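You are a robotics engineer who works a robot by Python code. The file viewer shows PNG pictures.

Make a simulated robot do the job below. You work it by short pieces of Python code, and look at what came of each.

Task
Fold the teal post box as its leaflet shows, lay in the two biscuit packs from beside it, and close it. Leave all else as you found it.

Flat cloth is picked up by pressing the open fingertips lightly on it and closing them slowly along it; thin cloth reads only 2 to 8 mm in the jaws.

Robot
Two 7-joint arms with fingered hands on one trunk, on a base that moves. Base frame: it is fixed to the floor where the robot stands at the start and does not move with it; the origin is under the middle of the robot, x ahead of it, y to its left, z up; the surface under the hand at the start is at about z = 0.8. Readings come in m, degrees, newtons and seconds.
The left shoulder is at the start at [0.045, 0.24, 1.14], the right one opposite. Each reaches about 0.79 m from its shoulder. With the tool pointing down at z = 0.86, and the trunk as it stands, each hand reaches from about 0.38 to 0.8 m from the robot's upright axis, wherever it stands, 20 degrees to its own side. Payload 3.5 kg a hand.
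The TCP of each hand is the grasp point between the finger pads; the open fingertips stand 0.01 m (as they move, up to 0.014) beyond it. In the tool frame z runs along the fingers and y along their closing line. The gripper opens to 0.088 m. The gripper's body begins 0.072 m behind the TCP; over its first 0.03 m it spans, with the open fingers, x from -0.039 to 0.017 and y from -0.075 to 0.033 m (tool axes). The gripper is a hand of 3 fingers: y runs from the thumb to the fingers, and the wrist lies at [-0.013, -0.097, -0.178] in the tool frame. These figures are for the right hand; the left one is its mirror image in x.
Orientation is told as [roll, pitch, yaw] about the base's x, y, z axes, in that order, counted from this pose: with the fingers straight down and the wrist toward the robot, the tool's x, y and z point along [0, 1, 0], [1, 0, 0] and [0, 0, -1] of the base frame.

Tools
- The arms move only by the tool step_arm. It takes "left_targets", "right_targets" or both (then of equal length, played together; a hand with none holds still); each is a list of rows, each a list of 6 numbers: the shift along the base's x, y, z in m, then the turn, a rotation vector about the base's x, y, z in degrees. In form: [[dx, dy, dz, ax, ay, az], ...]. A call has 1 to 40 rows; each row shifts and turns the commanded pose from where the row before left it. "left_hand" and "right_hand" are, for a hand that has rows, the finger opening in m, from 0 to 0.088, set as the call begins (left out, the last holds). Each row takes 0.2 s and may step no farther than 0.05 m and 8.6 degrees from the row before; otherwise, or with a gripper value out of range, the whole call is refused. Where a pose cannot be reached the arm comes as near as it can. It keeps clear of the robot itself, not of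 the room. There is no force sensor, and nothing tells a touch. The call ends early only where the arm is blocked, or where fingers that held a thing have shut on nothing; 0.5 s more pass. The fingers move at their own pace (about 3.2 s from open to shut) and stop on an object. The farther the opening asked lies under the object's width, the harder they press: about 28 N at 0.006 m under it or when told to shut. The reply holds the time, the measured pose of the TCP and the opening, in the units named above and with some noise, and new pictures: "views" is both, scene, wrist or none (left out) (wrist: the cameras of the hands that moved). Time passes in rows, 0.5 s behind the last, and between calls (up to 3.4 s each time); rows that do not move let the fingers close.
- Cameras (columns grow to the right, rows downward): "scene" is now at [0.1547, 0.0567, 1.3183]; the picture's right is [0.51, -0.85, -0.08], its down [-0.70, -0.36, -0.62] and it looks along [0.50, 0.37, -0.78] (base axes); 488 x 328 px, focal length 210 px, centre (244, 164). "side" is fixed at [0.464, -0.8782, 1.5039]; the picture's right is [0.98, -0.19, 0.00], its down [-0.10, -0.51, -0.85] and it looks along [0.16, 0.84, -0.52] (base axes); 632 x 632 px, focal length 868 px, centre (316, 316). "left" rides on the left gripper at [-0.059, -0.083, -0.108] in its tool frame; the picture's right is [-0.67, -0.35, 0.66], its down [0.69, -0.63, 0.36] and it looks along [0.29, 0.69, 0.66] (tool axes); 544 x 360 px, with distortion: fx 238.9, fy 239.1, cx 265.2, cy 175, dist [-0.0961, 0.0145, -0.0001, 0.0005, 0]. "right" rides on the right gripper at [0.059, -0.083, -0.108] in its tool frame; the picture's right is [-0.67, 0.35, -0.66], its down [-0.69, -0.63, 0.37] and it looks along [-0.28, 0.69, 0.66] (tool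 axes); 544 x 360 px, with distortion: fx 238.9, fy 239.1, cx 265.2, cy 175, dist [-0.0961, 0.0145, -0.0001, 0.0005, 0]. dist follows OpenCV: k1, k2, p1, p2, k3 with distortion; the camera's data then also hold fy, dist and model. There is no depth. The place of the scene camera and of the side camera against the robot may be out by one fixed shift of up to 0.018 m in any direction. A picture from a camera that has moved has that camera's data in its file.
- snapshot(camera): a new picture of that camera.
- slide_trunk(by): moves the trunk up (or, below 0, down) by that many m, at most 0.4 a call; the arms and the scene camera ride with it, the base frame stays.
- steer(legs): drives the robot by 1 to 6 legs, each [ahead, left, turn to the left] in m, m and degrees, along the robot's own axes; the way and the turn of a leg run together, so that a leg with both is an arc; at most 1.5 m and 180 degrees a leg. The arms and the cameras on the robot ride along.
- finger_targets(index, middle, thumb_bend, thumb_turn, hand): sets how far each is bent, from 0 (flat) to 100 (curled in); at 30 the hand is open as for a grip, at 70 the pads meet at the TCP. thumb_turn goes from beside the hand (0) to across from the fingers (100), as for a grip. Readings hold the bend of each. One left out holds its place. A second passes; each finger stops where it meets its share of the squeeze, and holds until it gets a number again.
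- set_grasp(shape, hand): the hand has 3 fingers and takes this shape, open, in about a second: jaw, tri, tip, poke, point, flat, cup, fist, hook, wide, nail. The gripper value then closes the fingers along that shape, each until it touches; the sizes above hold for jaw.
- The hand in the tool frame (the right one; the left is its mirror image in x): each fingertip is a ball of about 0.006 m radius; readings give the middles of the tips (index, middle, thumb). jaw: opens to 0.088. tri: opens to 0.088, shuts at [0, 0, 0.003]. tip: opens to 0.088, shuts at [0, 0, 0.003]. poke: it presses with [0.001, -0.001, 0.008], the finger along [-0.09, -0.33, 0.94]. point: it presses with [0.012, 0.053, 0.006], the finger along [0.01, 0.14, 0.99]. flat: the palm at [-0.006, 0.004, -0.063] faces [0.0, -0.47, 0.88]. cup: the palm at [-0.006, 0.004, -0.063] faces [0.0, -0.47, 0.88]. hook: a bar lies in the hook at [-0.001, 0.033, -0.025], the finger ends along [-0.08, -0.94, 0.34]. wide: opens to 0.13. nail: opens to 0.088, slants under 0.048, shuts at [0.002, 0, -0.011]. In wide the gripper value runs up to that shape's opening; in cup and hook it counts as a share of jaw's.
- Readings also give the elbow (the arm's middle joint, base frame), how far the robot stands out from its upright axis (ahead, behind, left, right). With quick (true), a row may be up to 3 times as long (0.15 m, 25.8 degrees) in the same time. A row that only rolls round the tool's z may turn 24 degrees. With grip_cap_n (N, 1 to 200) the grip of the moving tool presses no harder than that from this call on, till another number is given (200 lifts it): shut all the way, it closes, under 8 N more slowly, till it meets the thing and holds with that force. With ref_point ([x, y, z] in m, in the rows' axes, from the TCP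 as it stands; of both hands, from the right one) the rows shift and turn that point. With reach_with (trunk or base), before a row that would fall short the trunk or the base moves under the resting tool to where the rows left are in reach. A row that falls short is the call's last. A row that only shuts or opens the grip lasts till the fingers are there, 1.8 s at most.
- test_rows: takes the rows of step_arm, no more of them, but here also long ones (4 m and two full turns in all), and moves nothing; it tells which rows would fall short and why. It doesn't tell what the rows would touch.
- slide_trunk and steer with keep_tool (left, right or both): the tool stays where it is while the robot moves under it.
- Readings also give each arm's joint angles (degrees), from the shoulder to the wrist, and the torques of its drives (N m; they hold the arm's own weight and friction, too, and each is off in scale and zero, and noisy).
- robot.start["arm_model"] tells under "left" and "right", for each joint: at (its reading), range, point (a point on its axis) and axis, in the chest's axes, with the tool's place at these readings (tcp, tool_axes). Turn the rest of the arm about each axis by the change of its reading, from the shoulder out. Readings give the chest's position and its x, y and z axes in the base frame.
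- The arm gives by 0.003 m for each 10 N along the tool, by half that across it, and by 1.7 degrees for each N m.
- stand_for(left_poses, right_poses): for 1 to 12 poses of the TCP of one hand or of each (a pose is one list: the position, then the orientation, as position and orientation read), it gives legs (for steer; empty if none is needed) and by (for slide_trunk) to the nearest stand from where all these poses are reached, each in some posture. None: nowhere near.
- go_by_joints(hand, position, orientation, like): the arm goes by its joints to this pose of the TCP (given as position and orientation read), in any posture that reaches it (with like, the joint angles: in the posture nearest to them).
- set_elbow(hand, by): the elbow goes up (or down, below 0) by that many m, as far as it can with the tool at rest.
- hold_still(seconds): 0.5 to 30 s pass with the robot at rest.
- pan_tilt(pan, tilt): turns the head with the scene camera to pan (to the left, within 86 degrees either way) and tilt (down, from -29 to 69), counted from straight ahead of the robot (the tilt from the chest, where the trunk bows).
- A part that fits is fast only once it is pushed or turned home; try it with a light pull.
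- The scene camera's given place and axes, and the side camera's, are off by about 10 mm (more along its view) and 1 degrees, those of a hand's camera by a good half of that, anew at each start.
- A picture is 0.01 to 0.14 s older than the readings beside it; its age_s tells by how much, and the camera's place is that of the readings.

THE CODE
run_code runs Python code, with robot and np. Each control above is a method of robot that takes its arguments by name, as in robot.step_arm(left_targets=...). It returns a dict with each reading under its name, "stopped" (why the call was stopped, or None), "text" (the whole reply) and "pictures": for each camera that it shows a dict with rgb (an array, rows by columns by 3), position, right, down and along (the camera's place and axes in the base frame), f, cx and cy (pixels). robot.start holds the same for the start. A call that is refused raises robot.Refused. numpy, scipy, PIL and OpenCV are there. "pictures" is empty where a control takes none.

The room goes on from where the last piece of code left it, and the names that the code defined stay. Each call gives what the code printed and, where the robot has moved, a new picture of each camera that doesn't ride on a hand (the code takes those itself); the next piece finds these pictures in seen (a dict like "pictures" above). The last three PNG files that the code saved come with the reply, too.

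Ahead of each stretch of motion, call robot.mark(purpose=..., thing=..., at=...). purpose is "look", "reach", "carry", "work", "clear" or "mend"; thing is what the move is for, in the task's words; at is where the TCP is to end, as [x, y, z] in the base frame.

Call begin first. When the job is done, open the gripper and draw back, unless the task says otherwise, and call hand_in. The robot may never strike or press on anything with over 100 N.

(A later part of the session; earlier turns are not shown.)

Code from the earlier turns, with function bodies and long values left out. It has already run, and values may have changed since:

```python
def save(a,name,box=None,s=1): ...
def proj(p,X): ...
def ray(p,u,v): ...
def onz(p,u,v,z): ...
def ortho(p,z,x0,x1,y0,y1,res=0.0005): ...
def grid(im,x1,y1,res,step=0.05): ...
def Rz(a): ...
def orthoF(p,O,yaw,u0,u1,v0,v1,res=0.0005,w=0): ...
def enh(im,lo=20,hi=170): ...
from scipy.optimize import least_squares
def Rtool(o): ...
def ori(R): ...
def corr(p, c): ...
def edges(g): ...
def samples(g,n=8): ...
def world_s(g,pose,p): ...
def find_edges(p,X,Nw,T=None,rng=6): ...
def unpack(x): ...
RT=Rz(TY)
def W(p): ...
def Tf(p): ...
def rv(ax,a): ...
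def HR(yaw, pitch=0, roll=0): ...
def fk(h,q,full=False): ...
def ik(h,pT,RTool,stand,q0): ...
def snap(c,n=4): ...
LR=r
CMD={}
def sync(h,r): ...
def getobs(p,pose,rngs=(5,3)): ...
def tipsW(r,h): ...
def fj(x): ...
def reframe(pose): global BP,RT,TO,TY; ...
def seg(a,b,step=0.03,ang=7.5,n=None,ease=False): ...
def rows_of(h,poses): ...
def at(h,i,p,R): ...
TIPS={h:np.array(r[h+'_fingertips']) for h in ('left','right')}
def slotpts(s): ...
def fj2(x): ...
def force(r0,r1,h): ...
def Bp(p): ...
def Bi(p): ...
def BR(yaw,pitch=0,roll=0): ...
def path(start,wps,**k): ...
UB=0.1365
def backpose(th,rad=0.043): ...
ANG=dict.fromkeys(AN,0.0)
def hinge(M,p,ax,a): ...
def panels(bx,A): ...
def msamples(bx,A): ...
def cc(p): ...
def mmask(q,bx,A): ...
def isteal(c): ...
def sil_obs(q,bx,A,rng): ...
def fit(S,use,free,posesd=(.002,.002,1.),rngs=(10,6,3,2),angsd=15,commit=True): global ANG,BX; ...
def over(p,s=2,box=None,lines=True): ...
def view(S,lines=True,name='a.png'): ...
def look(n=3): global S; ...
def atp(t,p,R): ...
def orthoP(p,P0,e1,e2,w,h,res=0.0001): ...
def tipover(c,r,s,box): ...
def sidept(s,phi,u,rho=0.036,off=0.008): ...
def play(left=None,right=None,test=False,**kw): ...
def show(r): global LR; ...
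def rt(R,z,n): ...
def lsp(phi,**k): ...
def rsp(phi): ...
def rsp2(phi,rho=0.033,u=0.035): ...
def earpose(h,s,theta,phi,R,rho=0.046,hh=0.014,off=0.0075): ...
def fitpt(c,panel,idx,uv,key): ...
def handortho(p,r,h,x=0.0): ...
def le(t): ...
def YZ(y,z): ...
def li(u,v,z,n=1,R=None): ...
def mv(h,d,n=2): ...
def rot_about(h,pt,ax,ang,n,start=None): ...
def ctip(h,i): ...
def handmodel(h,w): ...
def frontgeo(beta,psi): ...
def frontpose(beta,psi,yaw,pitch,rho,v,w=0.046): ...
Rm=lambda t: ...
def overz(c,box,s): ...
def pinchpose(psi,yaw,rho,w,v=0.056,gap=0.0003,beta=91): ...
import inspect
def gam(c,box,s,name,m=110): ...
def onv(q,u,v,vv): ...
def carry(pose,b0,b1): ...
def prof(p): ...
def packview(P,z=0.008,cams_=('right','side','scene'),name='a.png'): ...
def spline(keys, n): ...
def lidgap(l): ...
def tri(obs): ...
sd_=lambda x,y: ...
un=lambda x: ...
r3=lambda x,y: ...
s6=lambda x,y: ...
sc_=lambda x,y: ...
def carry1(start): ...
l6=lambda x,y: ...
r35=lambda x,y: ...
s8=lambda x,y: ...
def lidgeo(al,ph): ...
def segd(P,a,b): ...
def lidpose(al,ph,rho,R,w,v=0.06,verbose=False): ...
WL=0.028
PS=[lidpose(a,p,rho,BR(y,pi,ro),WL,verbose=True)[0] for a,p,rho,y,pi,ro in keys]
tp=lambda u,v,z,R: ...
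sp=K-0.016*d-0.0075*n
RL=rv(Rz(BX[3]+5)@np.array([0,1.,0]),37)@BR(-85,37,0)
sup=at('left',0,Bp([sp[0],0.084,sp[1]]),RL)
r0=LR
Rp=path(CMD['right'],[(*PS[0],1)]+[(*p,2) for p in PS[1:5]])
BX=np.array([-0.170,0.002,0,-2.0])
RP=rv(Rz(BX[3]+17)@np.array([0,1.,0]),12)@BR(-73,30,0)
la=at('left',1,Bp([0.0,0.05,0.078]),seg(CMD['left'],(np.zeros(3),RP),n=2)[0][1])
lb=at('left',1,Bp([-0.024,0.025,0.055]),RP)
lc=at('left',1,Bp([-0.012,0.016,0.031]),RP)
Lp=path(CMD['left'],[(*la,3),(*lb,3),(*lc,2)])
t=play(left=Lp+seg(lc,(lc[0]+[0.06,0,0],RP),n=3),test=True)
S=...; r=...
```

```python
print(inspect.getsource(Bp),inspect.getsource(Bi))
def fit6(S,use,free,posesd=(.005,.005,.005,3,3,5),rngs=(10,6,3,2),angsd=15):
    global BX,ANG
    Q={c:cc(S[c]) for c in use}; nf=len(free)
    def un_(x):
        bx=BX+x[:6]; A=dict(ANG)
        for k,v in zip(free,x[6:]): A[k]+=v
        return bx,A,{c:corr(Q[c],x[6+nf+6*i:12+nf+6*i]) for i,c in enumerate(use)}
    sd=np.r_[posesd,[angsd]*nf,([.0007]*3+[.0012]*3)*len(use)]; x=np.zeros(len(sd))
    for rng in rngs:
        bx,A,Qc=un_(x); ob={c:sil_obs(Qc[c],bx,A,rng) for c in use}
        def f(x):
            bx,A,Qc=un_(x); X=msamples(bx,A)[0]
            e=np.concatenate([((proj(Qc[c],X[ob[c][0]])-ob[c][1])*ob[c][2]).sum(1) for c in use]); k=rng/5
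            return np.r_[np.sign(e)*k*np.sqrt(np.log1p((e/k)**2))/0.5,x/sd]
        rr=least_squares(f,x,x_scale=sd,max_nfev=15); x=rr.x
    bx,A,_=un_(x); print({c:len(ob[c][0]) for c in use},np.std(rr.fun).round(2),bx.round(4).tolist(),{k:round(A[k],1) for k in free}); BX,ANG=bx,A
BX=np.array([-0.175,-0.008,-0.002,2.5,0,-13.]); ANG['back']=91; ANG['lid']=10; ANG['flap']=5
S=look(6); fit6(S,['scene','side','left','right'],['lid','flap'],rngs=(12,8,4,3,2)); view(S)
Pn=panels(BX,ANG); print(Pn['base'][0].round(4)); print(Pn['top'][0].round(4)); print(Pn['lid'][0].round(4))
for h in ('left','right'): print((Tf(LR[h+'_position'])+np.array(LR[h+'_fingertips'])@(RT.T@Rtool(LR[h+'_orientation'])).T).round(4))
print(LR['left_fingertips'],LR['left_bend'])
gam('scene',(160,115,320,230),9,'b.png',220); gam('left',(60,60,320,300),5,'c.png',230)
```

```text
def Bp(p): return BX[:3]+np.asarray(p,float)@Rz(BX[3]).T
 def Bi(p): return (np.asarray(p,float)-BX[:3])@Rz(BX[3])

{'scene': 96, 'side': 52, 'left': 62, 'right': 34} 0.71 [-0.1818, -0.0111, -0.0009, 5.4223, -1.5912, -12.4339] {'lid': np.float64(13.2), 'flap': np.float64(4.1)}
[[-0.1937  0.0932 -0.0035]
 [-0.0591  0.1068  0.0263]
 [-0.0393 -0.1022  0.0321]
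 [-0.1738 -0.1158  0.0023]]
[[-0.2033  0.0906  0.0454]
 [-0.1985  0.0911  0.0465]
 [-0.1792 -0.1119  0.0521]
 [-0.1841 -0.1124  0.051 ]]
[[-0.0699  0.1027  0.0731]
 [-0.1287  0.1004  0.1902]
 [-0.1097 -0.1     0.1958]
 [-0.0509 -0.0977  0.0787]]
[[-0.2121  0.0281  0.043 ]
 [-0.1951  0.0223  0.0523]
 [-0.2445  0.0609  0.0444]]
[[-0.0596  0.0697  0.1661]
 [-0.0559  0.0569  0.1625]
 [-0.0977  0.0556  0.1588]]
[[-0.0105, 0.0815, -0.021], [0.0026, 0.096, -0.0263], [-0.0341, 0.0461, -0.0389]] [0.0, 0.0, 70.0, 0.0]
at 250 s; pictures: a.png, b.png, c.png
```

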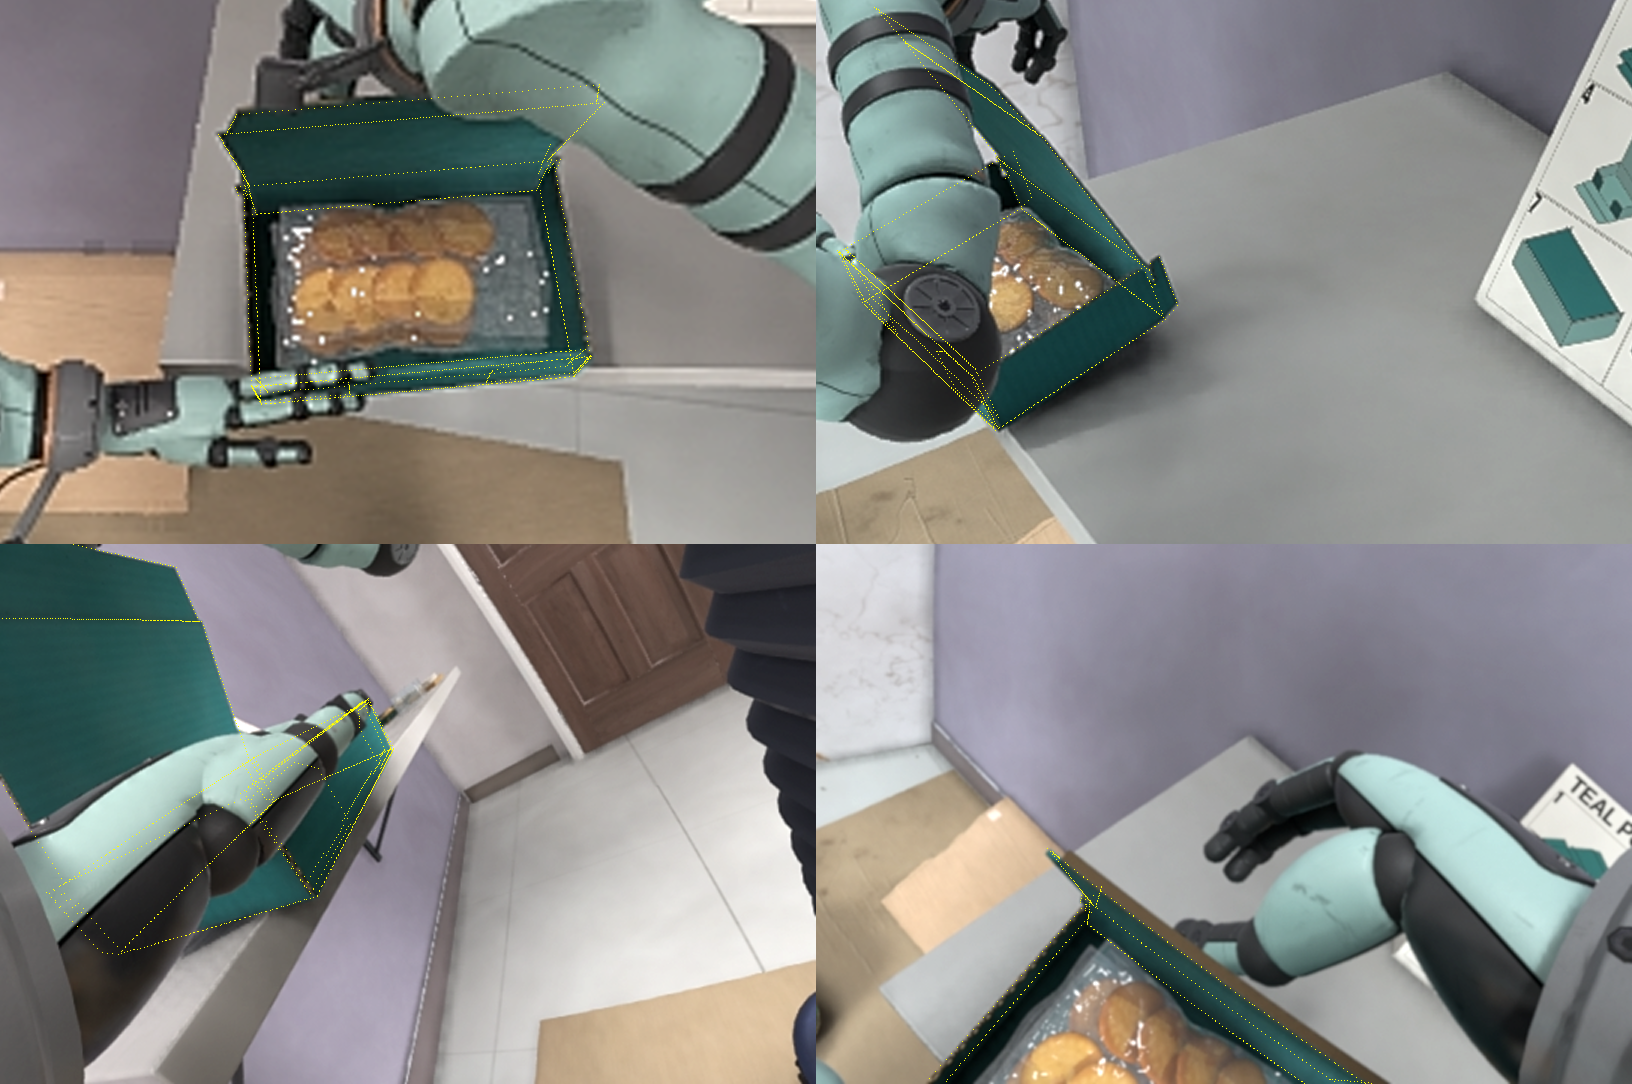

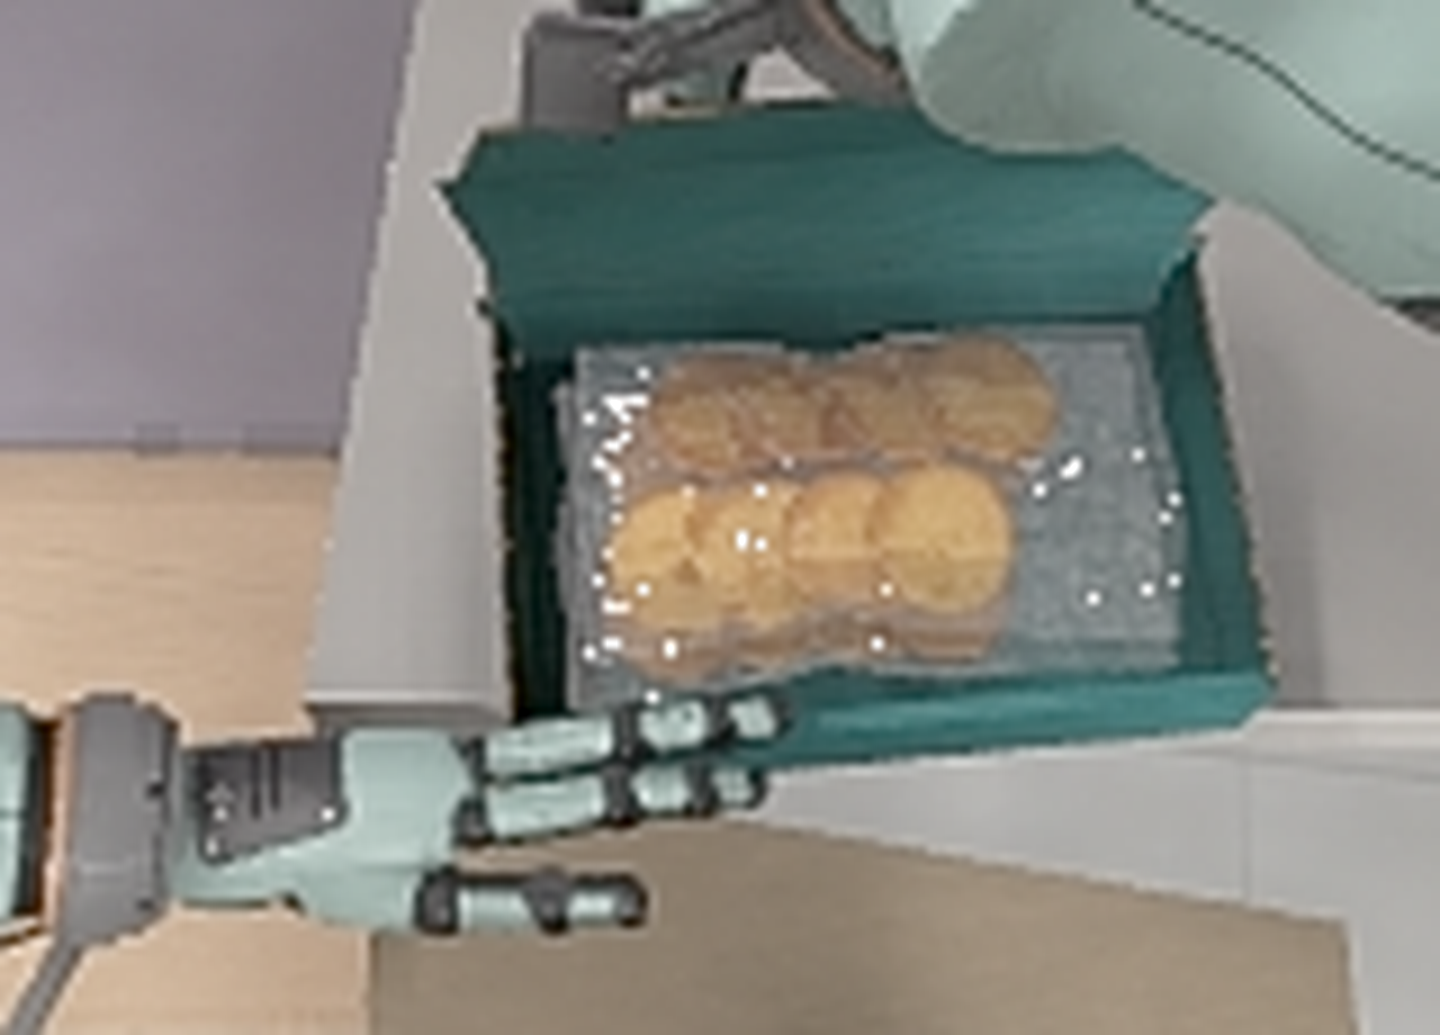

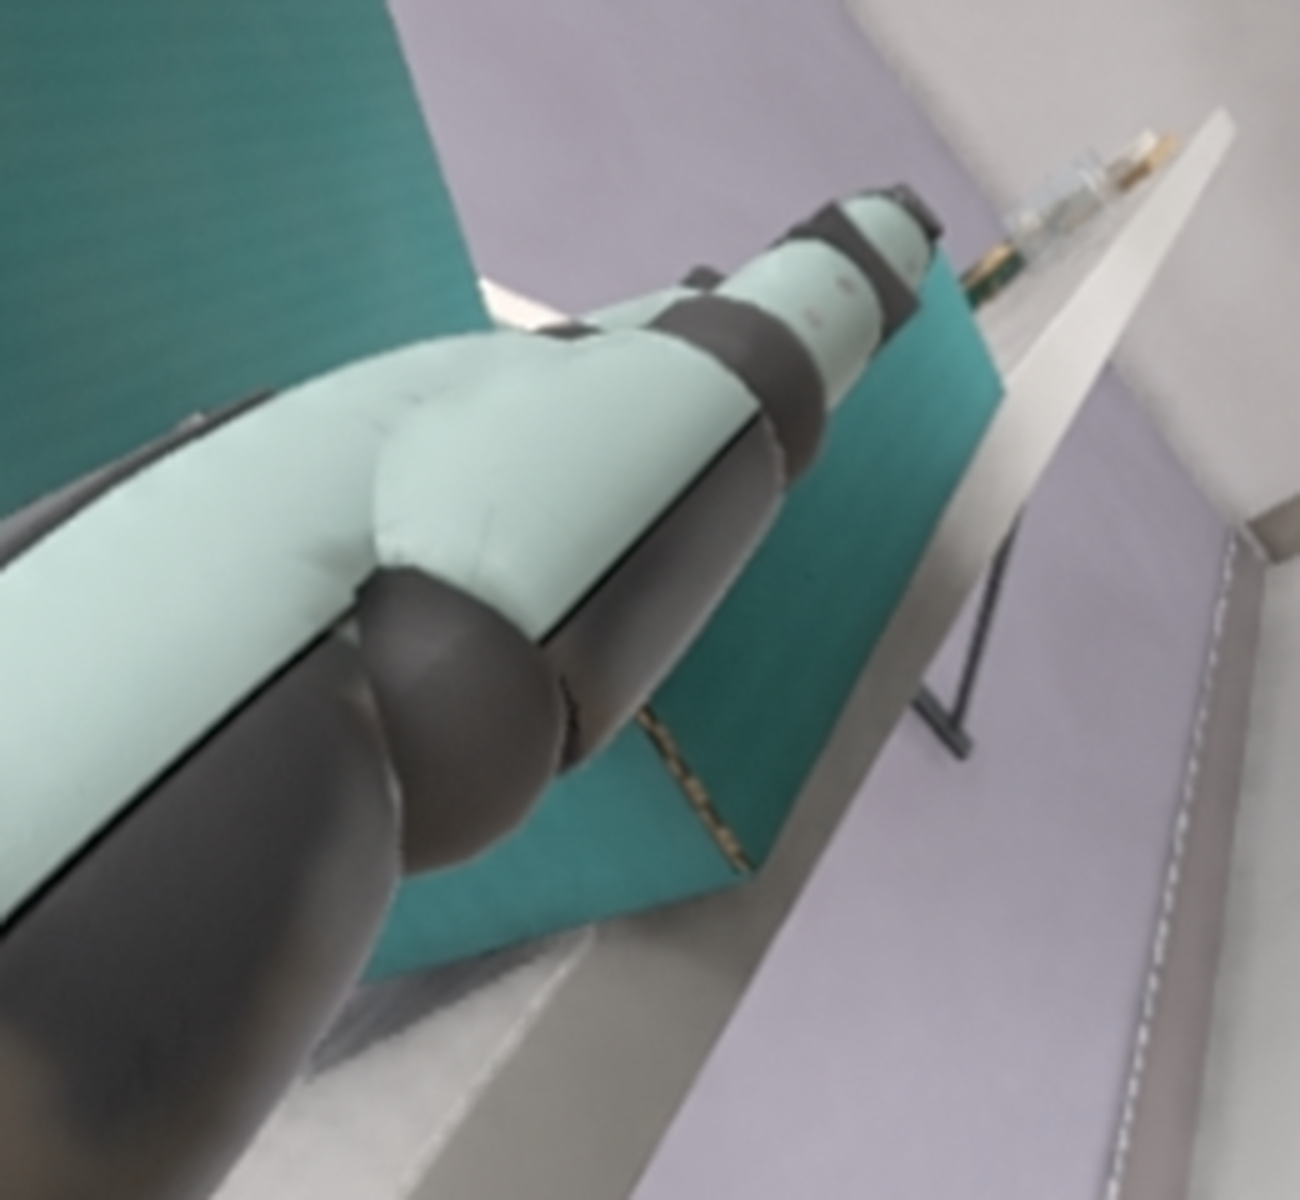

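```python
BX6=BX.copy(); BX=np.array([-0.122,-0.011,0,2.0])
rt=lidpose(80,4,0.036,BR(20,8,22),WL,v=0.03,verbose=True)[0]; rt=(rt[0]+[0.008,0,0],rt[1])
BX=np.array([-0.1818,-0.0111,0,5.4])
c=CMD['right']; Rp=path(c,[(c[0]+[0.045,0,0.008],c[1],2),(*rt,4)])
c=CMD['left']; Lp=path(c,[(c[0]+[0.0,0,0.004],c[1],1),(c[0]+[0.002,0,0.018],c[1],3),(c[0]+[0.002,0,0.031],c[1],2)])
r=play(left=Lp,right=Rp)
S=look(3); fit(S,['scene','side','left','right'],['back','lid','flap'],posesd=(.005,.005,2),rngs=(8,4,3,2)); view(S)
```

```text
80 4 off 0.0074 thumb [0.1113 0.2145] finger gap 0.0375 0.0351 s -0.031
t 252.2 stopped None []
  left err [-0.1  1.1  2.4] w 0.0808 q [  9  18 -13 112 100 -83 -24] tq [5.48, 2.62, 1.55, 4.32, 0.14, -0.05, 0.07]
    tips(box mm) [[-20.5, 39.2, 69.8], [-0.2, 35.7, 57.4], [-49.7, 74.9, 72.1]]
  right err [ 1.  -2.1 -0.6] w 0.0272 q [ 68  30 -33  90  76 -84  66] tq [15.52, 1.78, 7.04, 2.46, -0.16, 0.34, -0.03]
    tips(box mm) [[218.7, 28.6, 221.0], [222.5, 16.2, 216.3], [180.6, 14.5, 213.5]]
n {'scene': 128, 'side': 57, 'left': 95, 'right': 27} rms 0.67 BX [-0.1806 -0.01    0.      5.7179] {'back': '88.5+-0.3', 'lid': '12.1+-0.4', 'flap': '0.6+-0.6'}
at 253 s; pictures: scene, side, a.png
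```

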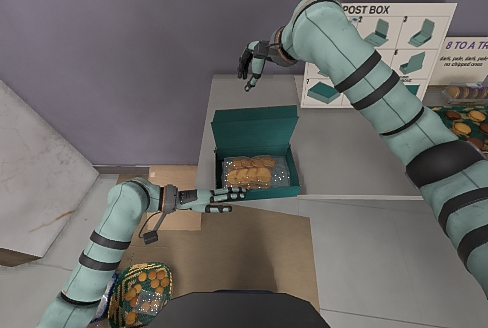

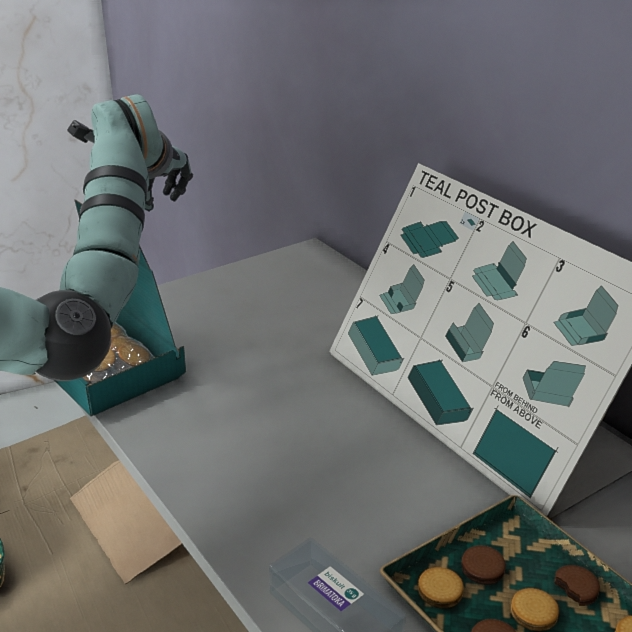

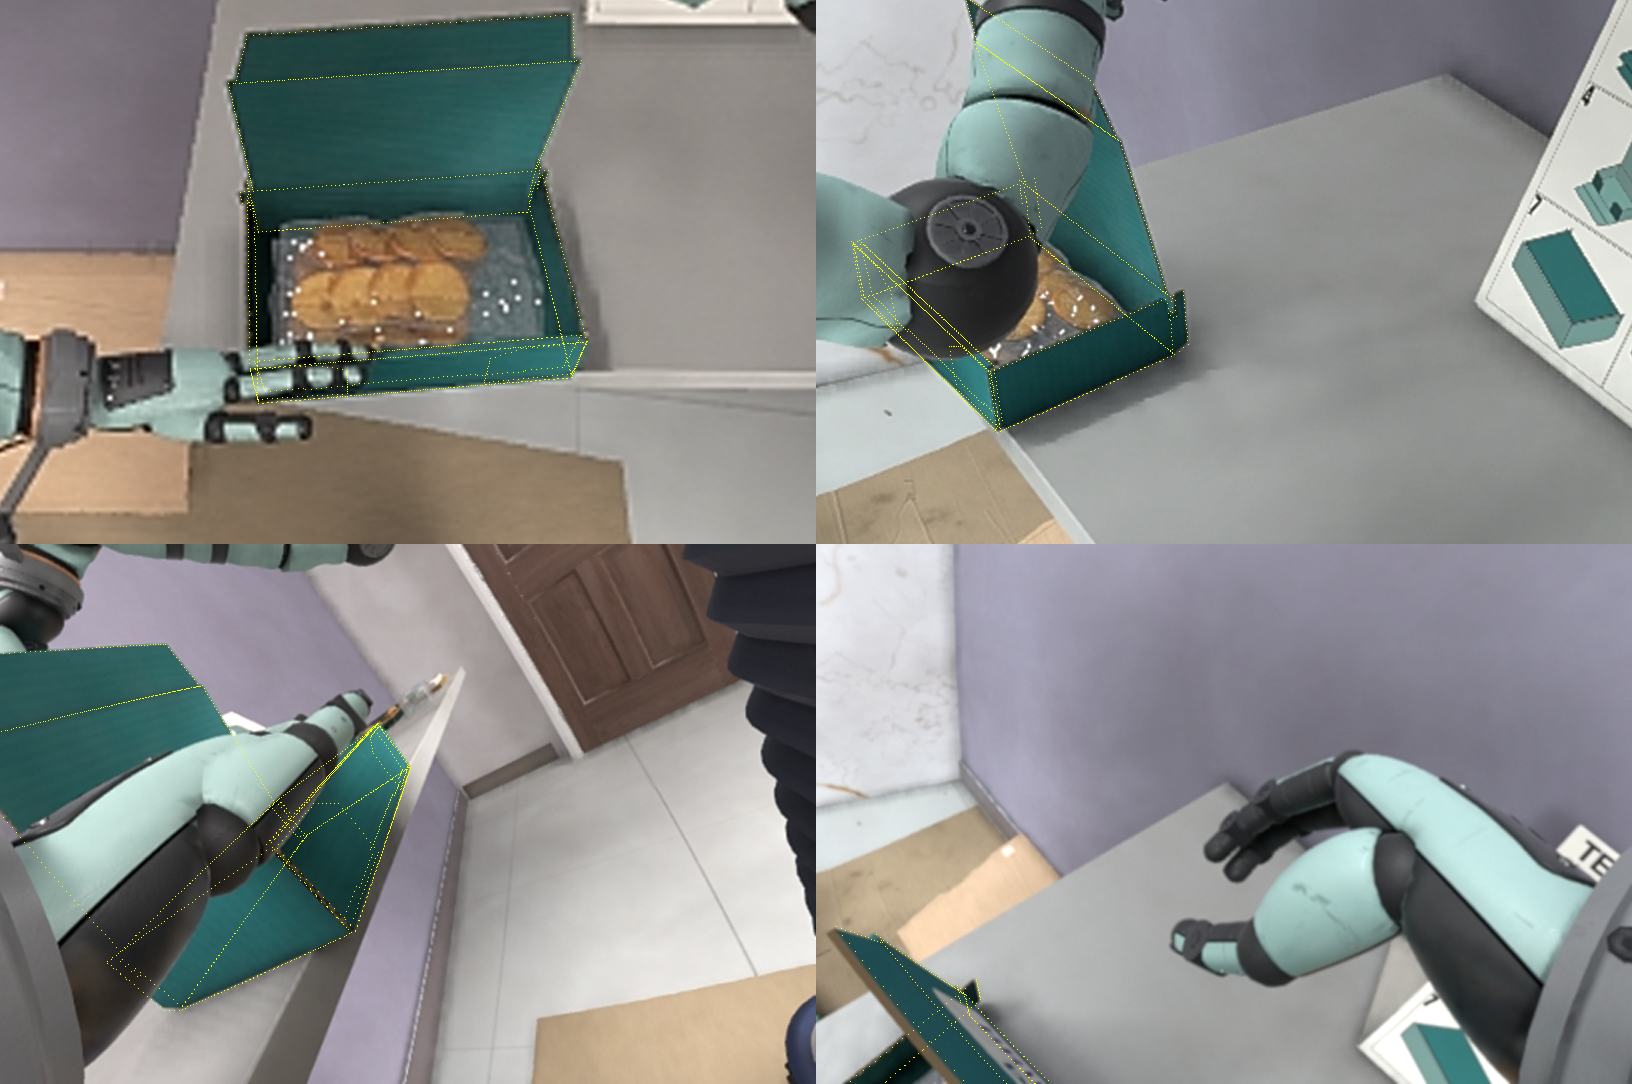

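```python
RP=rv(Rz(23)@np.array([0,1.,0]),12)@HR(-67,30,0)
c=CMD['left']
la=(c[0]+[-0.004,0,0.009],c[1]); lb=at('left',1,[-0.222,0.018,0.066],RP); lc=at('left',1,[-0.214,0.015,0.032],RP); ld=at('left',1,[-0.19,0.015,0.032],RP); le=at('left',1,[-0.128,0.015,0.032],RP)
Lp=path(c,[(*la,1),(*lb,2),(*lc,2),(*ld,1),(*le,4)])
robot.mark(purpose='mend',thing='teal post box (slid to the table edge)',at=W(le[0]).tolist())
r=play(left=Lp)
BX=np.array([-0.118,-0.008,0,2.0])
S=look(3); fit(S,['scene','side','left','right'],['back','lid','flap'],posesd=(.008,.008,4),rngs=(12,8,4,3,2),angsd=3); view(S)
```

```text
t 255.1 stopped None []
  left err [-0.  -1.5  2.6] w 0.0808 q [ 11  14 -14 104  90 -72 -28] tq [6.53, 0.79, 1.93, 5.18, 0.49, 0.32, 0.07]
    tips(box mm) [[32.5, 20.8, 39.4], [53.6, 18.1, 35.3], [-1.7, 51.6, 42.2]]
  right err [ 2.  -0.6 -1.5] w 0.0272 q [ 68  31 -33  90  76 -84  66] tq [16.65, 2.5, 7.28, 3.07, 0.01, 0.26, 0.03]
    tips(box mm) [[218.7, 27.8, 220.1], [222.4, 15.4, 215.4], [180.5, 13.9, 212.6]]
n {'scene': 158, 'side': 67, 'left': 88, 'right': 38} rms 0.64 BX [-0.12   -0.0089  0.      1.8357] {'back': '88.0+-0.4', 'lid': '12.5+-0.5', 'flap': '1.0+-0.5'}
at 255 s; pictures: scene, side, a.png
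```

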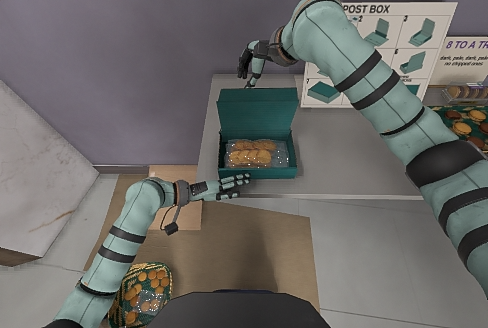

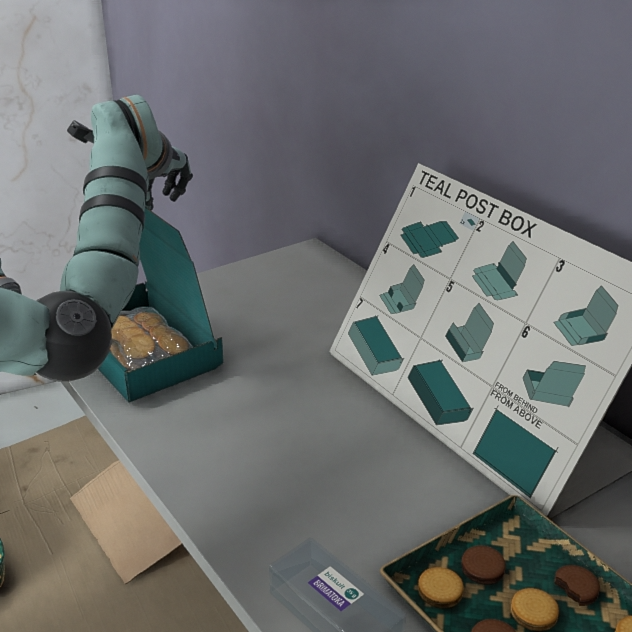

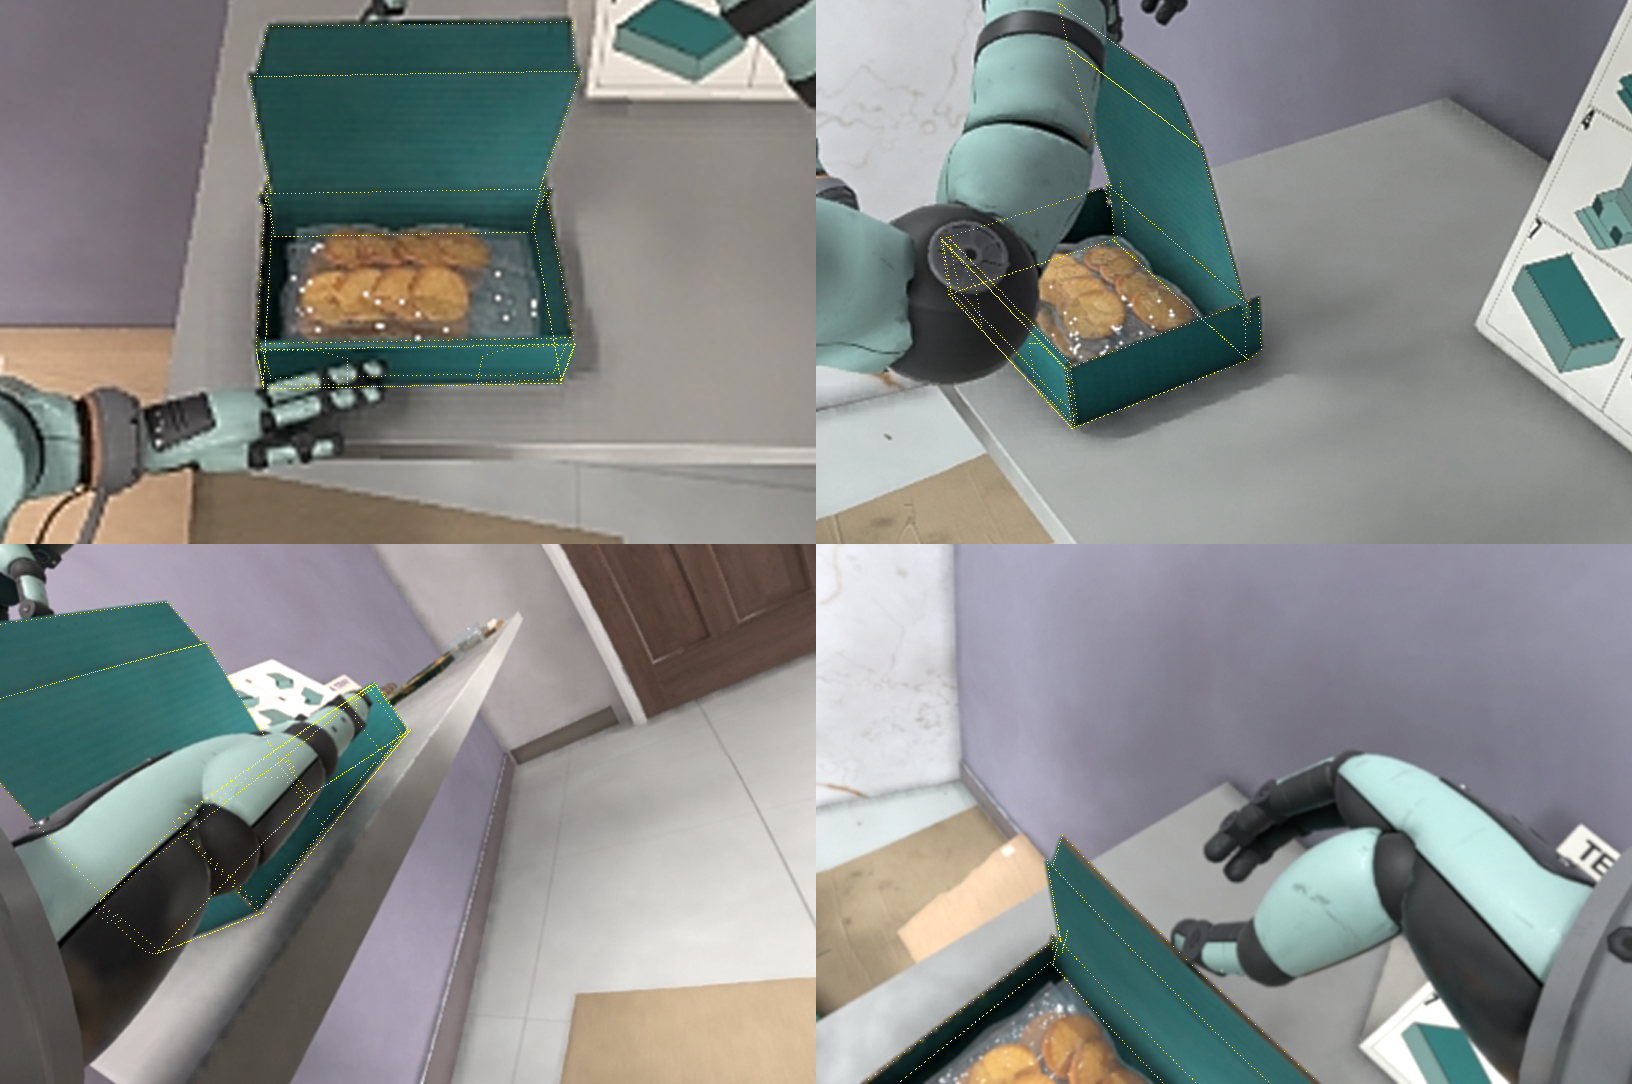

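```python
ANG['back']=89.5
Hh=np.array([UB+0.048*np.cos(np.radians(ANG['back'])),0.00075+0.048])
_w=[0,0.0283,0.046,0.0776,0.1]
def rtips(w):
    y=np.interp(w,_w,[.006,.020,.029,.0436,.0555]); z=np.interp(w,_w,[.003,.0026,.003,.004,-.0004])
    return np.array([[.005,y,z],[-.009,y,z],[0,-np.interp(w,_w,[.007,.020,.0303,.045,.0563]),np.interp(w,_w,[.003,.0021,.0028,.0035,-.002])]])
def cornerpose(al,ph,rho,s2,yaw,roll,v=0.068,gap=0.0):
    K,d,n,f,m=lidgeo(al,ph); t=K+rho*f+0.0067*m; g=K-s2*d+(0.007+gap)*n
    def e(x):
        R=HR(yaw,x[0],roll); T_=rtips(x[1]); rel=((T_[:2]-T_[2])@R.T)[:,[0,2]]+t
        i=np.argmin((rel-K)@n); return (rel[i]-g)*1000
    x=least_squares(e,[10,0.04],x_scale=[10,.01]).x; R=BR(yaw,x[0],roll)
    print(al,ph,'pitch %.1f w %.4f'%tuple(x),'thumb',t.round(4),'finger',g.round(4))
    return (Bp([t[0],v,t[1]])-R@rtips(x[1])[2],R),x[1]
def suppose(al,ph,v=0.068,du=0,dz=0):
    K,d,n,f,m=lidgeo(al,ph); s=max(0.007,0.0078*np.tan(np.radians(ph/2))); p=K-s*d-0.0078*n
    R=rv(Rz(BX[3]+1)@np.array([0,1.,0]),al+8)@BR(-89,43,0)
    return at('left',0,Bp([p[0]+du,v,p[1]+dz]),R)
keys=[(81,0,.035,18,8,20),(68,3,.035,16,7,18),(56,5,.034,14,5,17),(45,7,.033,12,3,16),(34,9,.032,10,1,15),(24,10,.031,8,-1,14)]
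PA=[lidpose(a,p,rho,BR(y,pi,ro),0.049,v=0.068,verbose=True)[0] for a,p,rho,y,pi,ro in keys]
PB=[cornerpose(24,40,.030,.03,8,14),cornerpose(24,70,.027,.03,8,11),cornerpose(24,102,.023,.03,8,8),cornerpose(15.5,102,.023,.03,8,8)]
Rp=path(CMD['right'],PA+[p[0] for p in PB])
Lp=path(CMD['left'],[suppose(24,0),suppose(15.5,102)])
print(Bi(Lp[-1][0]+TIPS['left']@Lp[-1][1].T).round(4))
t=play(left=Lp,right=Rp,test=True)
```

```text
81 0 off 0.0069 thumb [0.1178 0.2138] finger gap 0.0573 0.0574 s -0.030
68 3 off 0.0067 thumb [0.0791 0.2048] finger gap 0.0552 0.0542 s -0.016
56 5 off 0.0067 thumb [0.0475 0.188 ] finger gap 0.0487 0.0483 s -0.002
45 7 off 0.0067 thumb [0.0224 0.167 ] finger gap 0.0392 0.0393 s 0.010
34 9 off 0.0067 thumb [0.0021 0.1416] finger gap 0.0276 0.0277 s 0.019
24 10 off 0.0067 thumb [-0.0112  0.116 ] finger gap 0.0160 0.0160 s 0.026
24 40 pitch -1.6 w 0.0472 thumb [-0.0134  0.1002] finger [0.0475 0.0962]
24 70 pitch 11.9 w 0.0411 thumb [-0.0063  0.0873] finger [0.0475 0.0962]
24 102 pitch 23.0 w 0.0317 thumb [0.0059 0.0809] finger [0.0475 0.0962]
15.5 102 pitch 31.8 w 0.0319 thumb [0.0026 0.0612] finger [0.0415 0.0825]
[[ 0.0179  0.068   0.0737]
 [ 0.0378  0.0592  0.0667]
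 [-0.0088  0.1056  0.0729]]
18 rows: every row is in reach
at 255 s; pictures: scene, side
```

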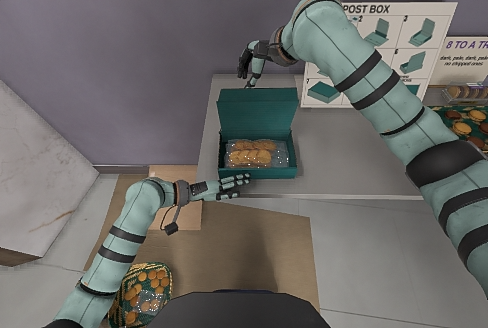

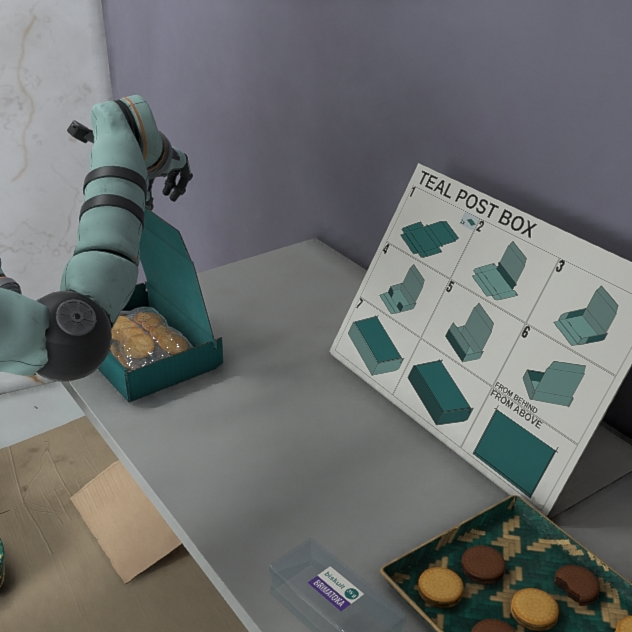

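```python
la=at('left',1,Bp([-0.0125,0.04,0.032]),RP); lb=at('left',1,Bp([-0.009,0.06,0.032]),RP)
Lp=path(CMD['left'],[(*la,1),(*lb,2)])
Rp=path(CMD['right'],[(*PA[0],3)]+[(*p,2) for p in PA[1:3]])
robot.mark(purpose='work',thing='lid of the post box',at=W(PA[-1][0]).tolist())
r=play(left=Lp,right=Rp,right_hand=0.048)
ANG['lid']=180-56-ANG['back']; ANG['flap']=5
S=look(2); fit(S,['scene','side','left','right'],['back','lid','flap'],posesd=(.004,.004,2),rngs=(8,4,3,2),angsd=5); view(S)
```

```text
t 257.7 stopped None []
  left err [-0.9  0.1  0.2] w 0.0808 q [ 10  18 -11 104  96 -74 -30] tq [6.76, 2.2, 2.27, 4.58, 0.49, 0.46, 0.07]
    tips(box mm) [[-32.2, 61.2, 37.0], [-11.0, 60.0, 33.0], [-68.5, 89.6, 39.7]]
  right err [1.6 0.3 0.6] w 0.0485 q [ 68  27 -41 102  70 -97  89] tq [14.76, 0.93, 6.51, 2.1, -0.24, 0.18, -0.13]
    tips(box mm) [[106.7, 86.3, 194.7], [110.5, 72.3, 190.5], [48.5, 69.5, 188.5]]
n {'scene': 137, 'side': 97, 'left': 117, 'right': 28} rms 0.72 BX [-0.121  -0.0096  0.      2.8691] {'back': '90.6+-0.4', 'lid': '33.0+-0.5', 'flap': '2.9+-0.5'}
at 258 s; pictures: scene, side, a.png
```

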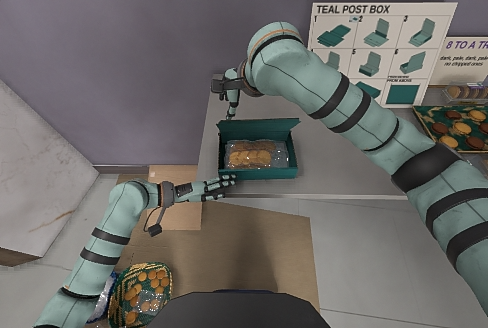

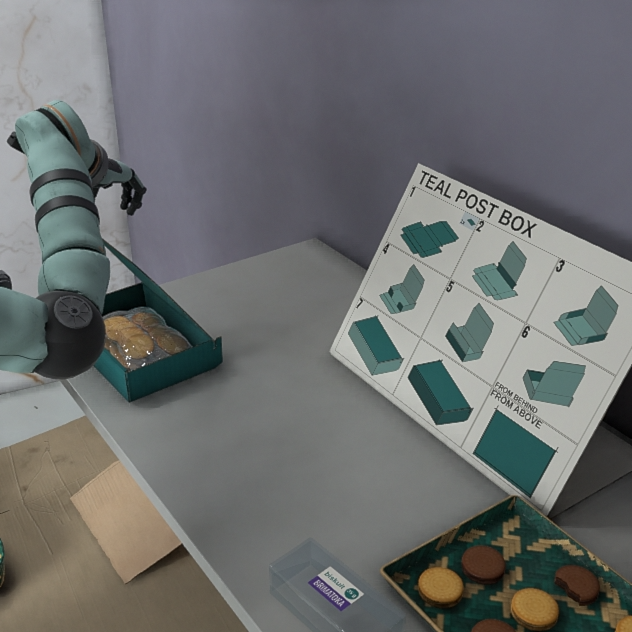

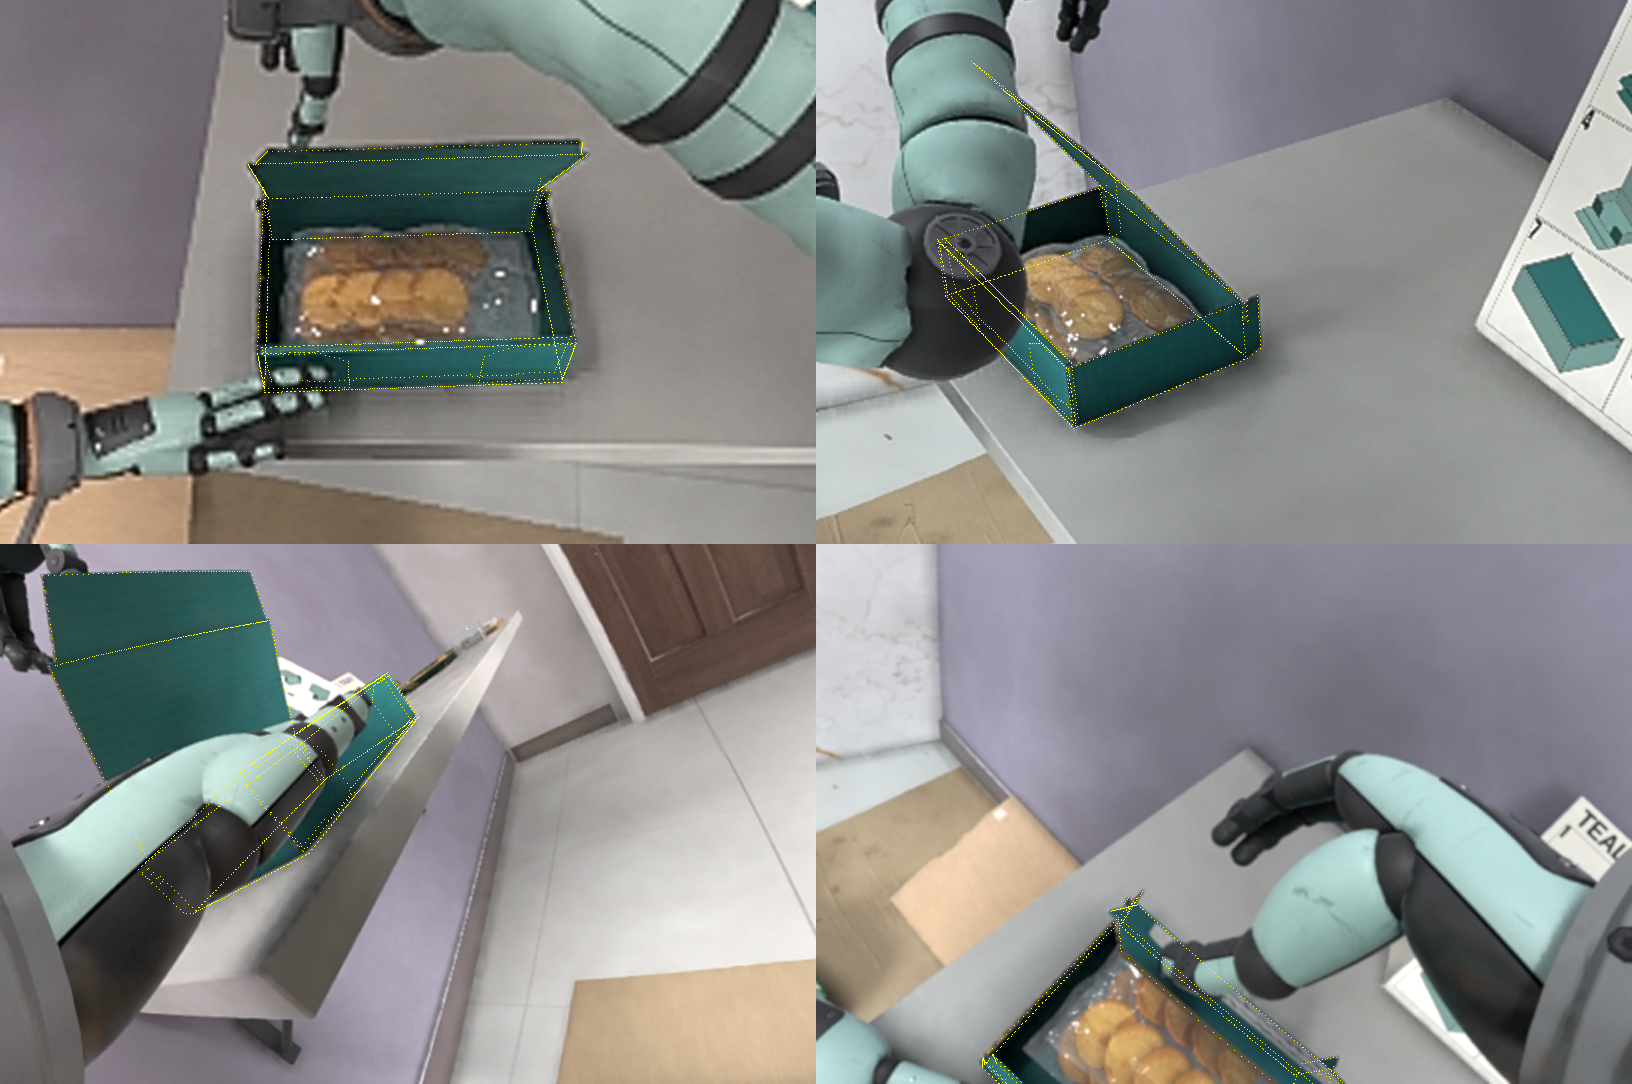

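```python
Hh=np.array([UB+0.048*np.cos(np.radians(90.3)),0.00075+0.048])
keys=[(45,4,.033,12,3,16),(34,5,.032,10,1,15),(24,6,.031,8,-1,14)]
PA=[lidpose(a,p,rho,BR(y,pi,ro),0.0485,v=0.068,verbose=True)[0] for a,p,rho,y,pi,ro in keys]
r=play(right=path(CMD['right'],[(*p,2) for p in PA]))
ANG['lid']=180-24-ANG['back']; ANG['flap']=6
S=look(2); fit(S,['scene','side','left','right'],['back','lid','flap'],posesd=(.004,.004,2),rngs=(8,4,3,2),angsd=5); view(S)
```

```text
45 4 off 0.0067 thumb [0.0231 0.1681] finger gap 0.0406 0.0407 s 0.009
34 5 off 0.0067 thumb [0.0029 0.1434] finger gap 0.0296 0.0297 s 0.019
24 6 off 0.0067 thumb [-0.0108  0.118 ] finger gap 0.0180 0.0180 s 0.026
t 259.9 stopped None []
  left err [-0.8  0.   0.3] w 0.0808 q [ 10  18 -11 104  96 -74 -30] tq [6.51, 1.98, 1.81, 4.8, 0.46, 0.39, 0.07]
    tips(box mm) [[-29.7, 62.5, 37.1], [-9.9, 62.3, 30.6], [-65.6, 91.4, 39.9]]
  right err [ 0.5  0.3 -0.8] w 0.0475 q [  61   27  -48  110   67 -105  102] tq [12.96, 1.17, 7.23, 3.42, -0.33, 0.05, -0.01]
    tips(box mm) [[48.5, 82.3, 117.0], [50.9, 67.8, 113.5], [-11.0, 67.7, 118.6]]
n {'scene': 93, 'side': 71, 'left': 109, 'right': 76} rms 0.73 BX [-0.121  -0.0091  0.      2.9709] {'back': '91.2+-0.3', 'lid': '66.3+-0.4', 'flap': '4.3+-0.7'}
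at 260 s; pictures: scene, side, a.png
```

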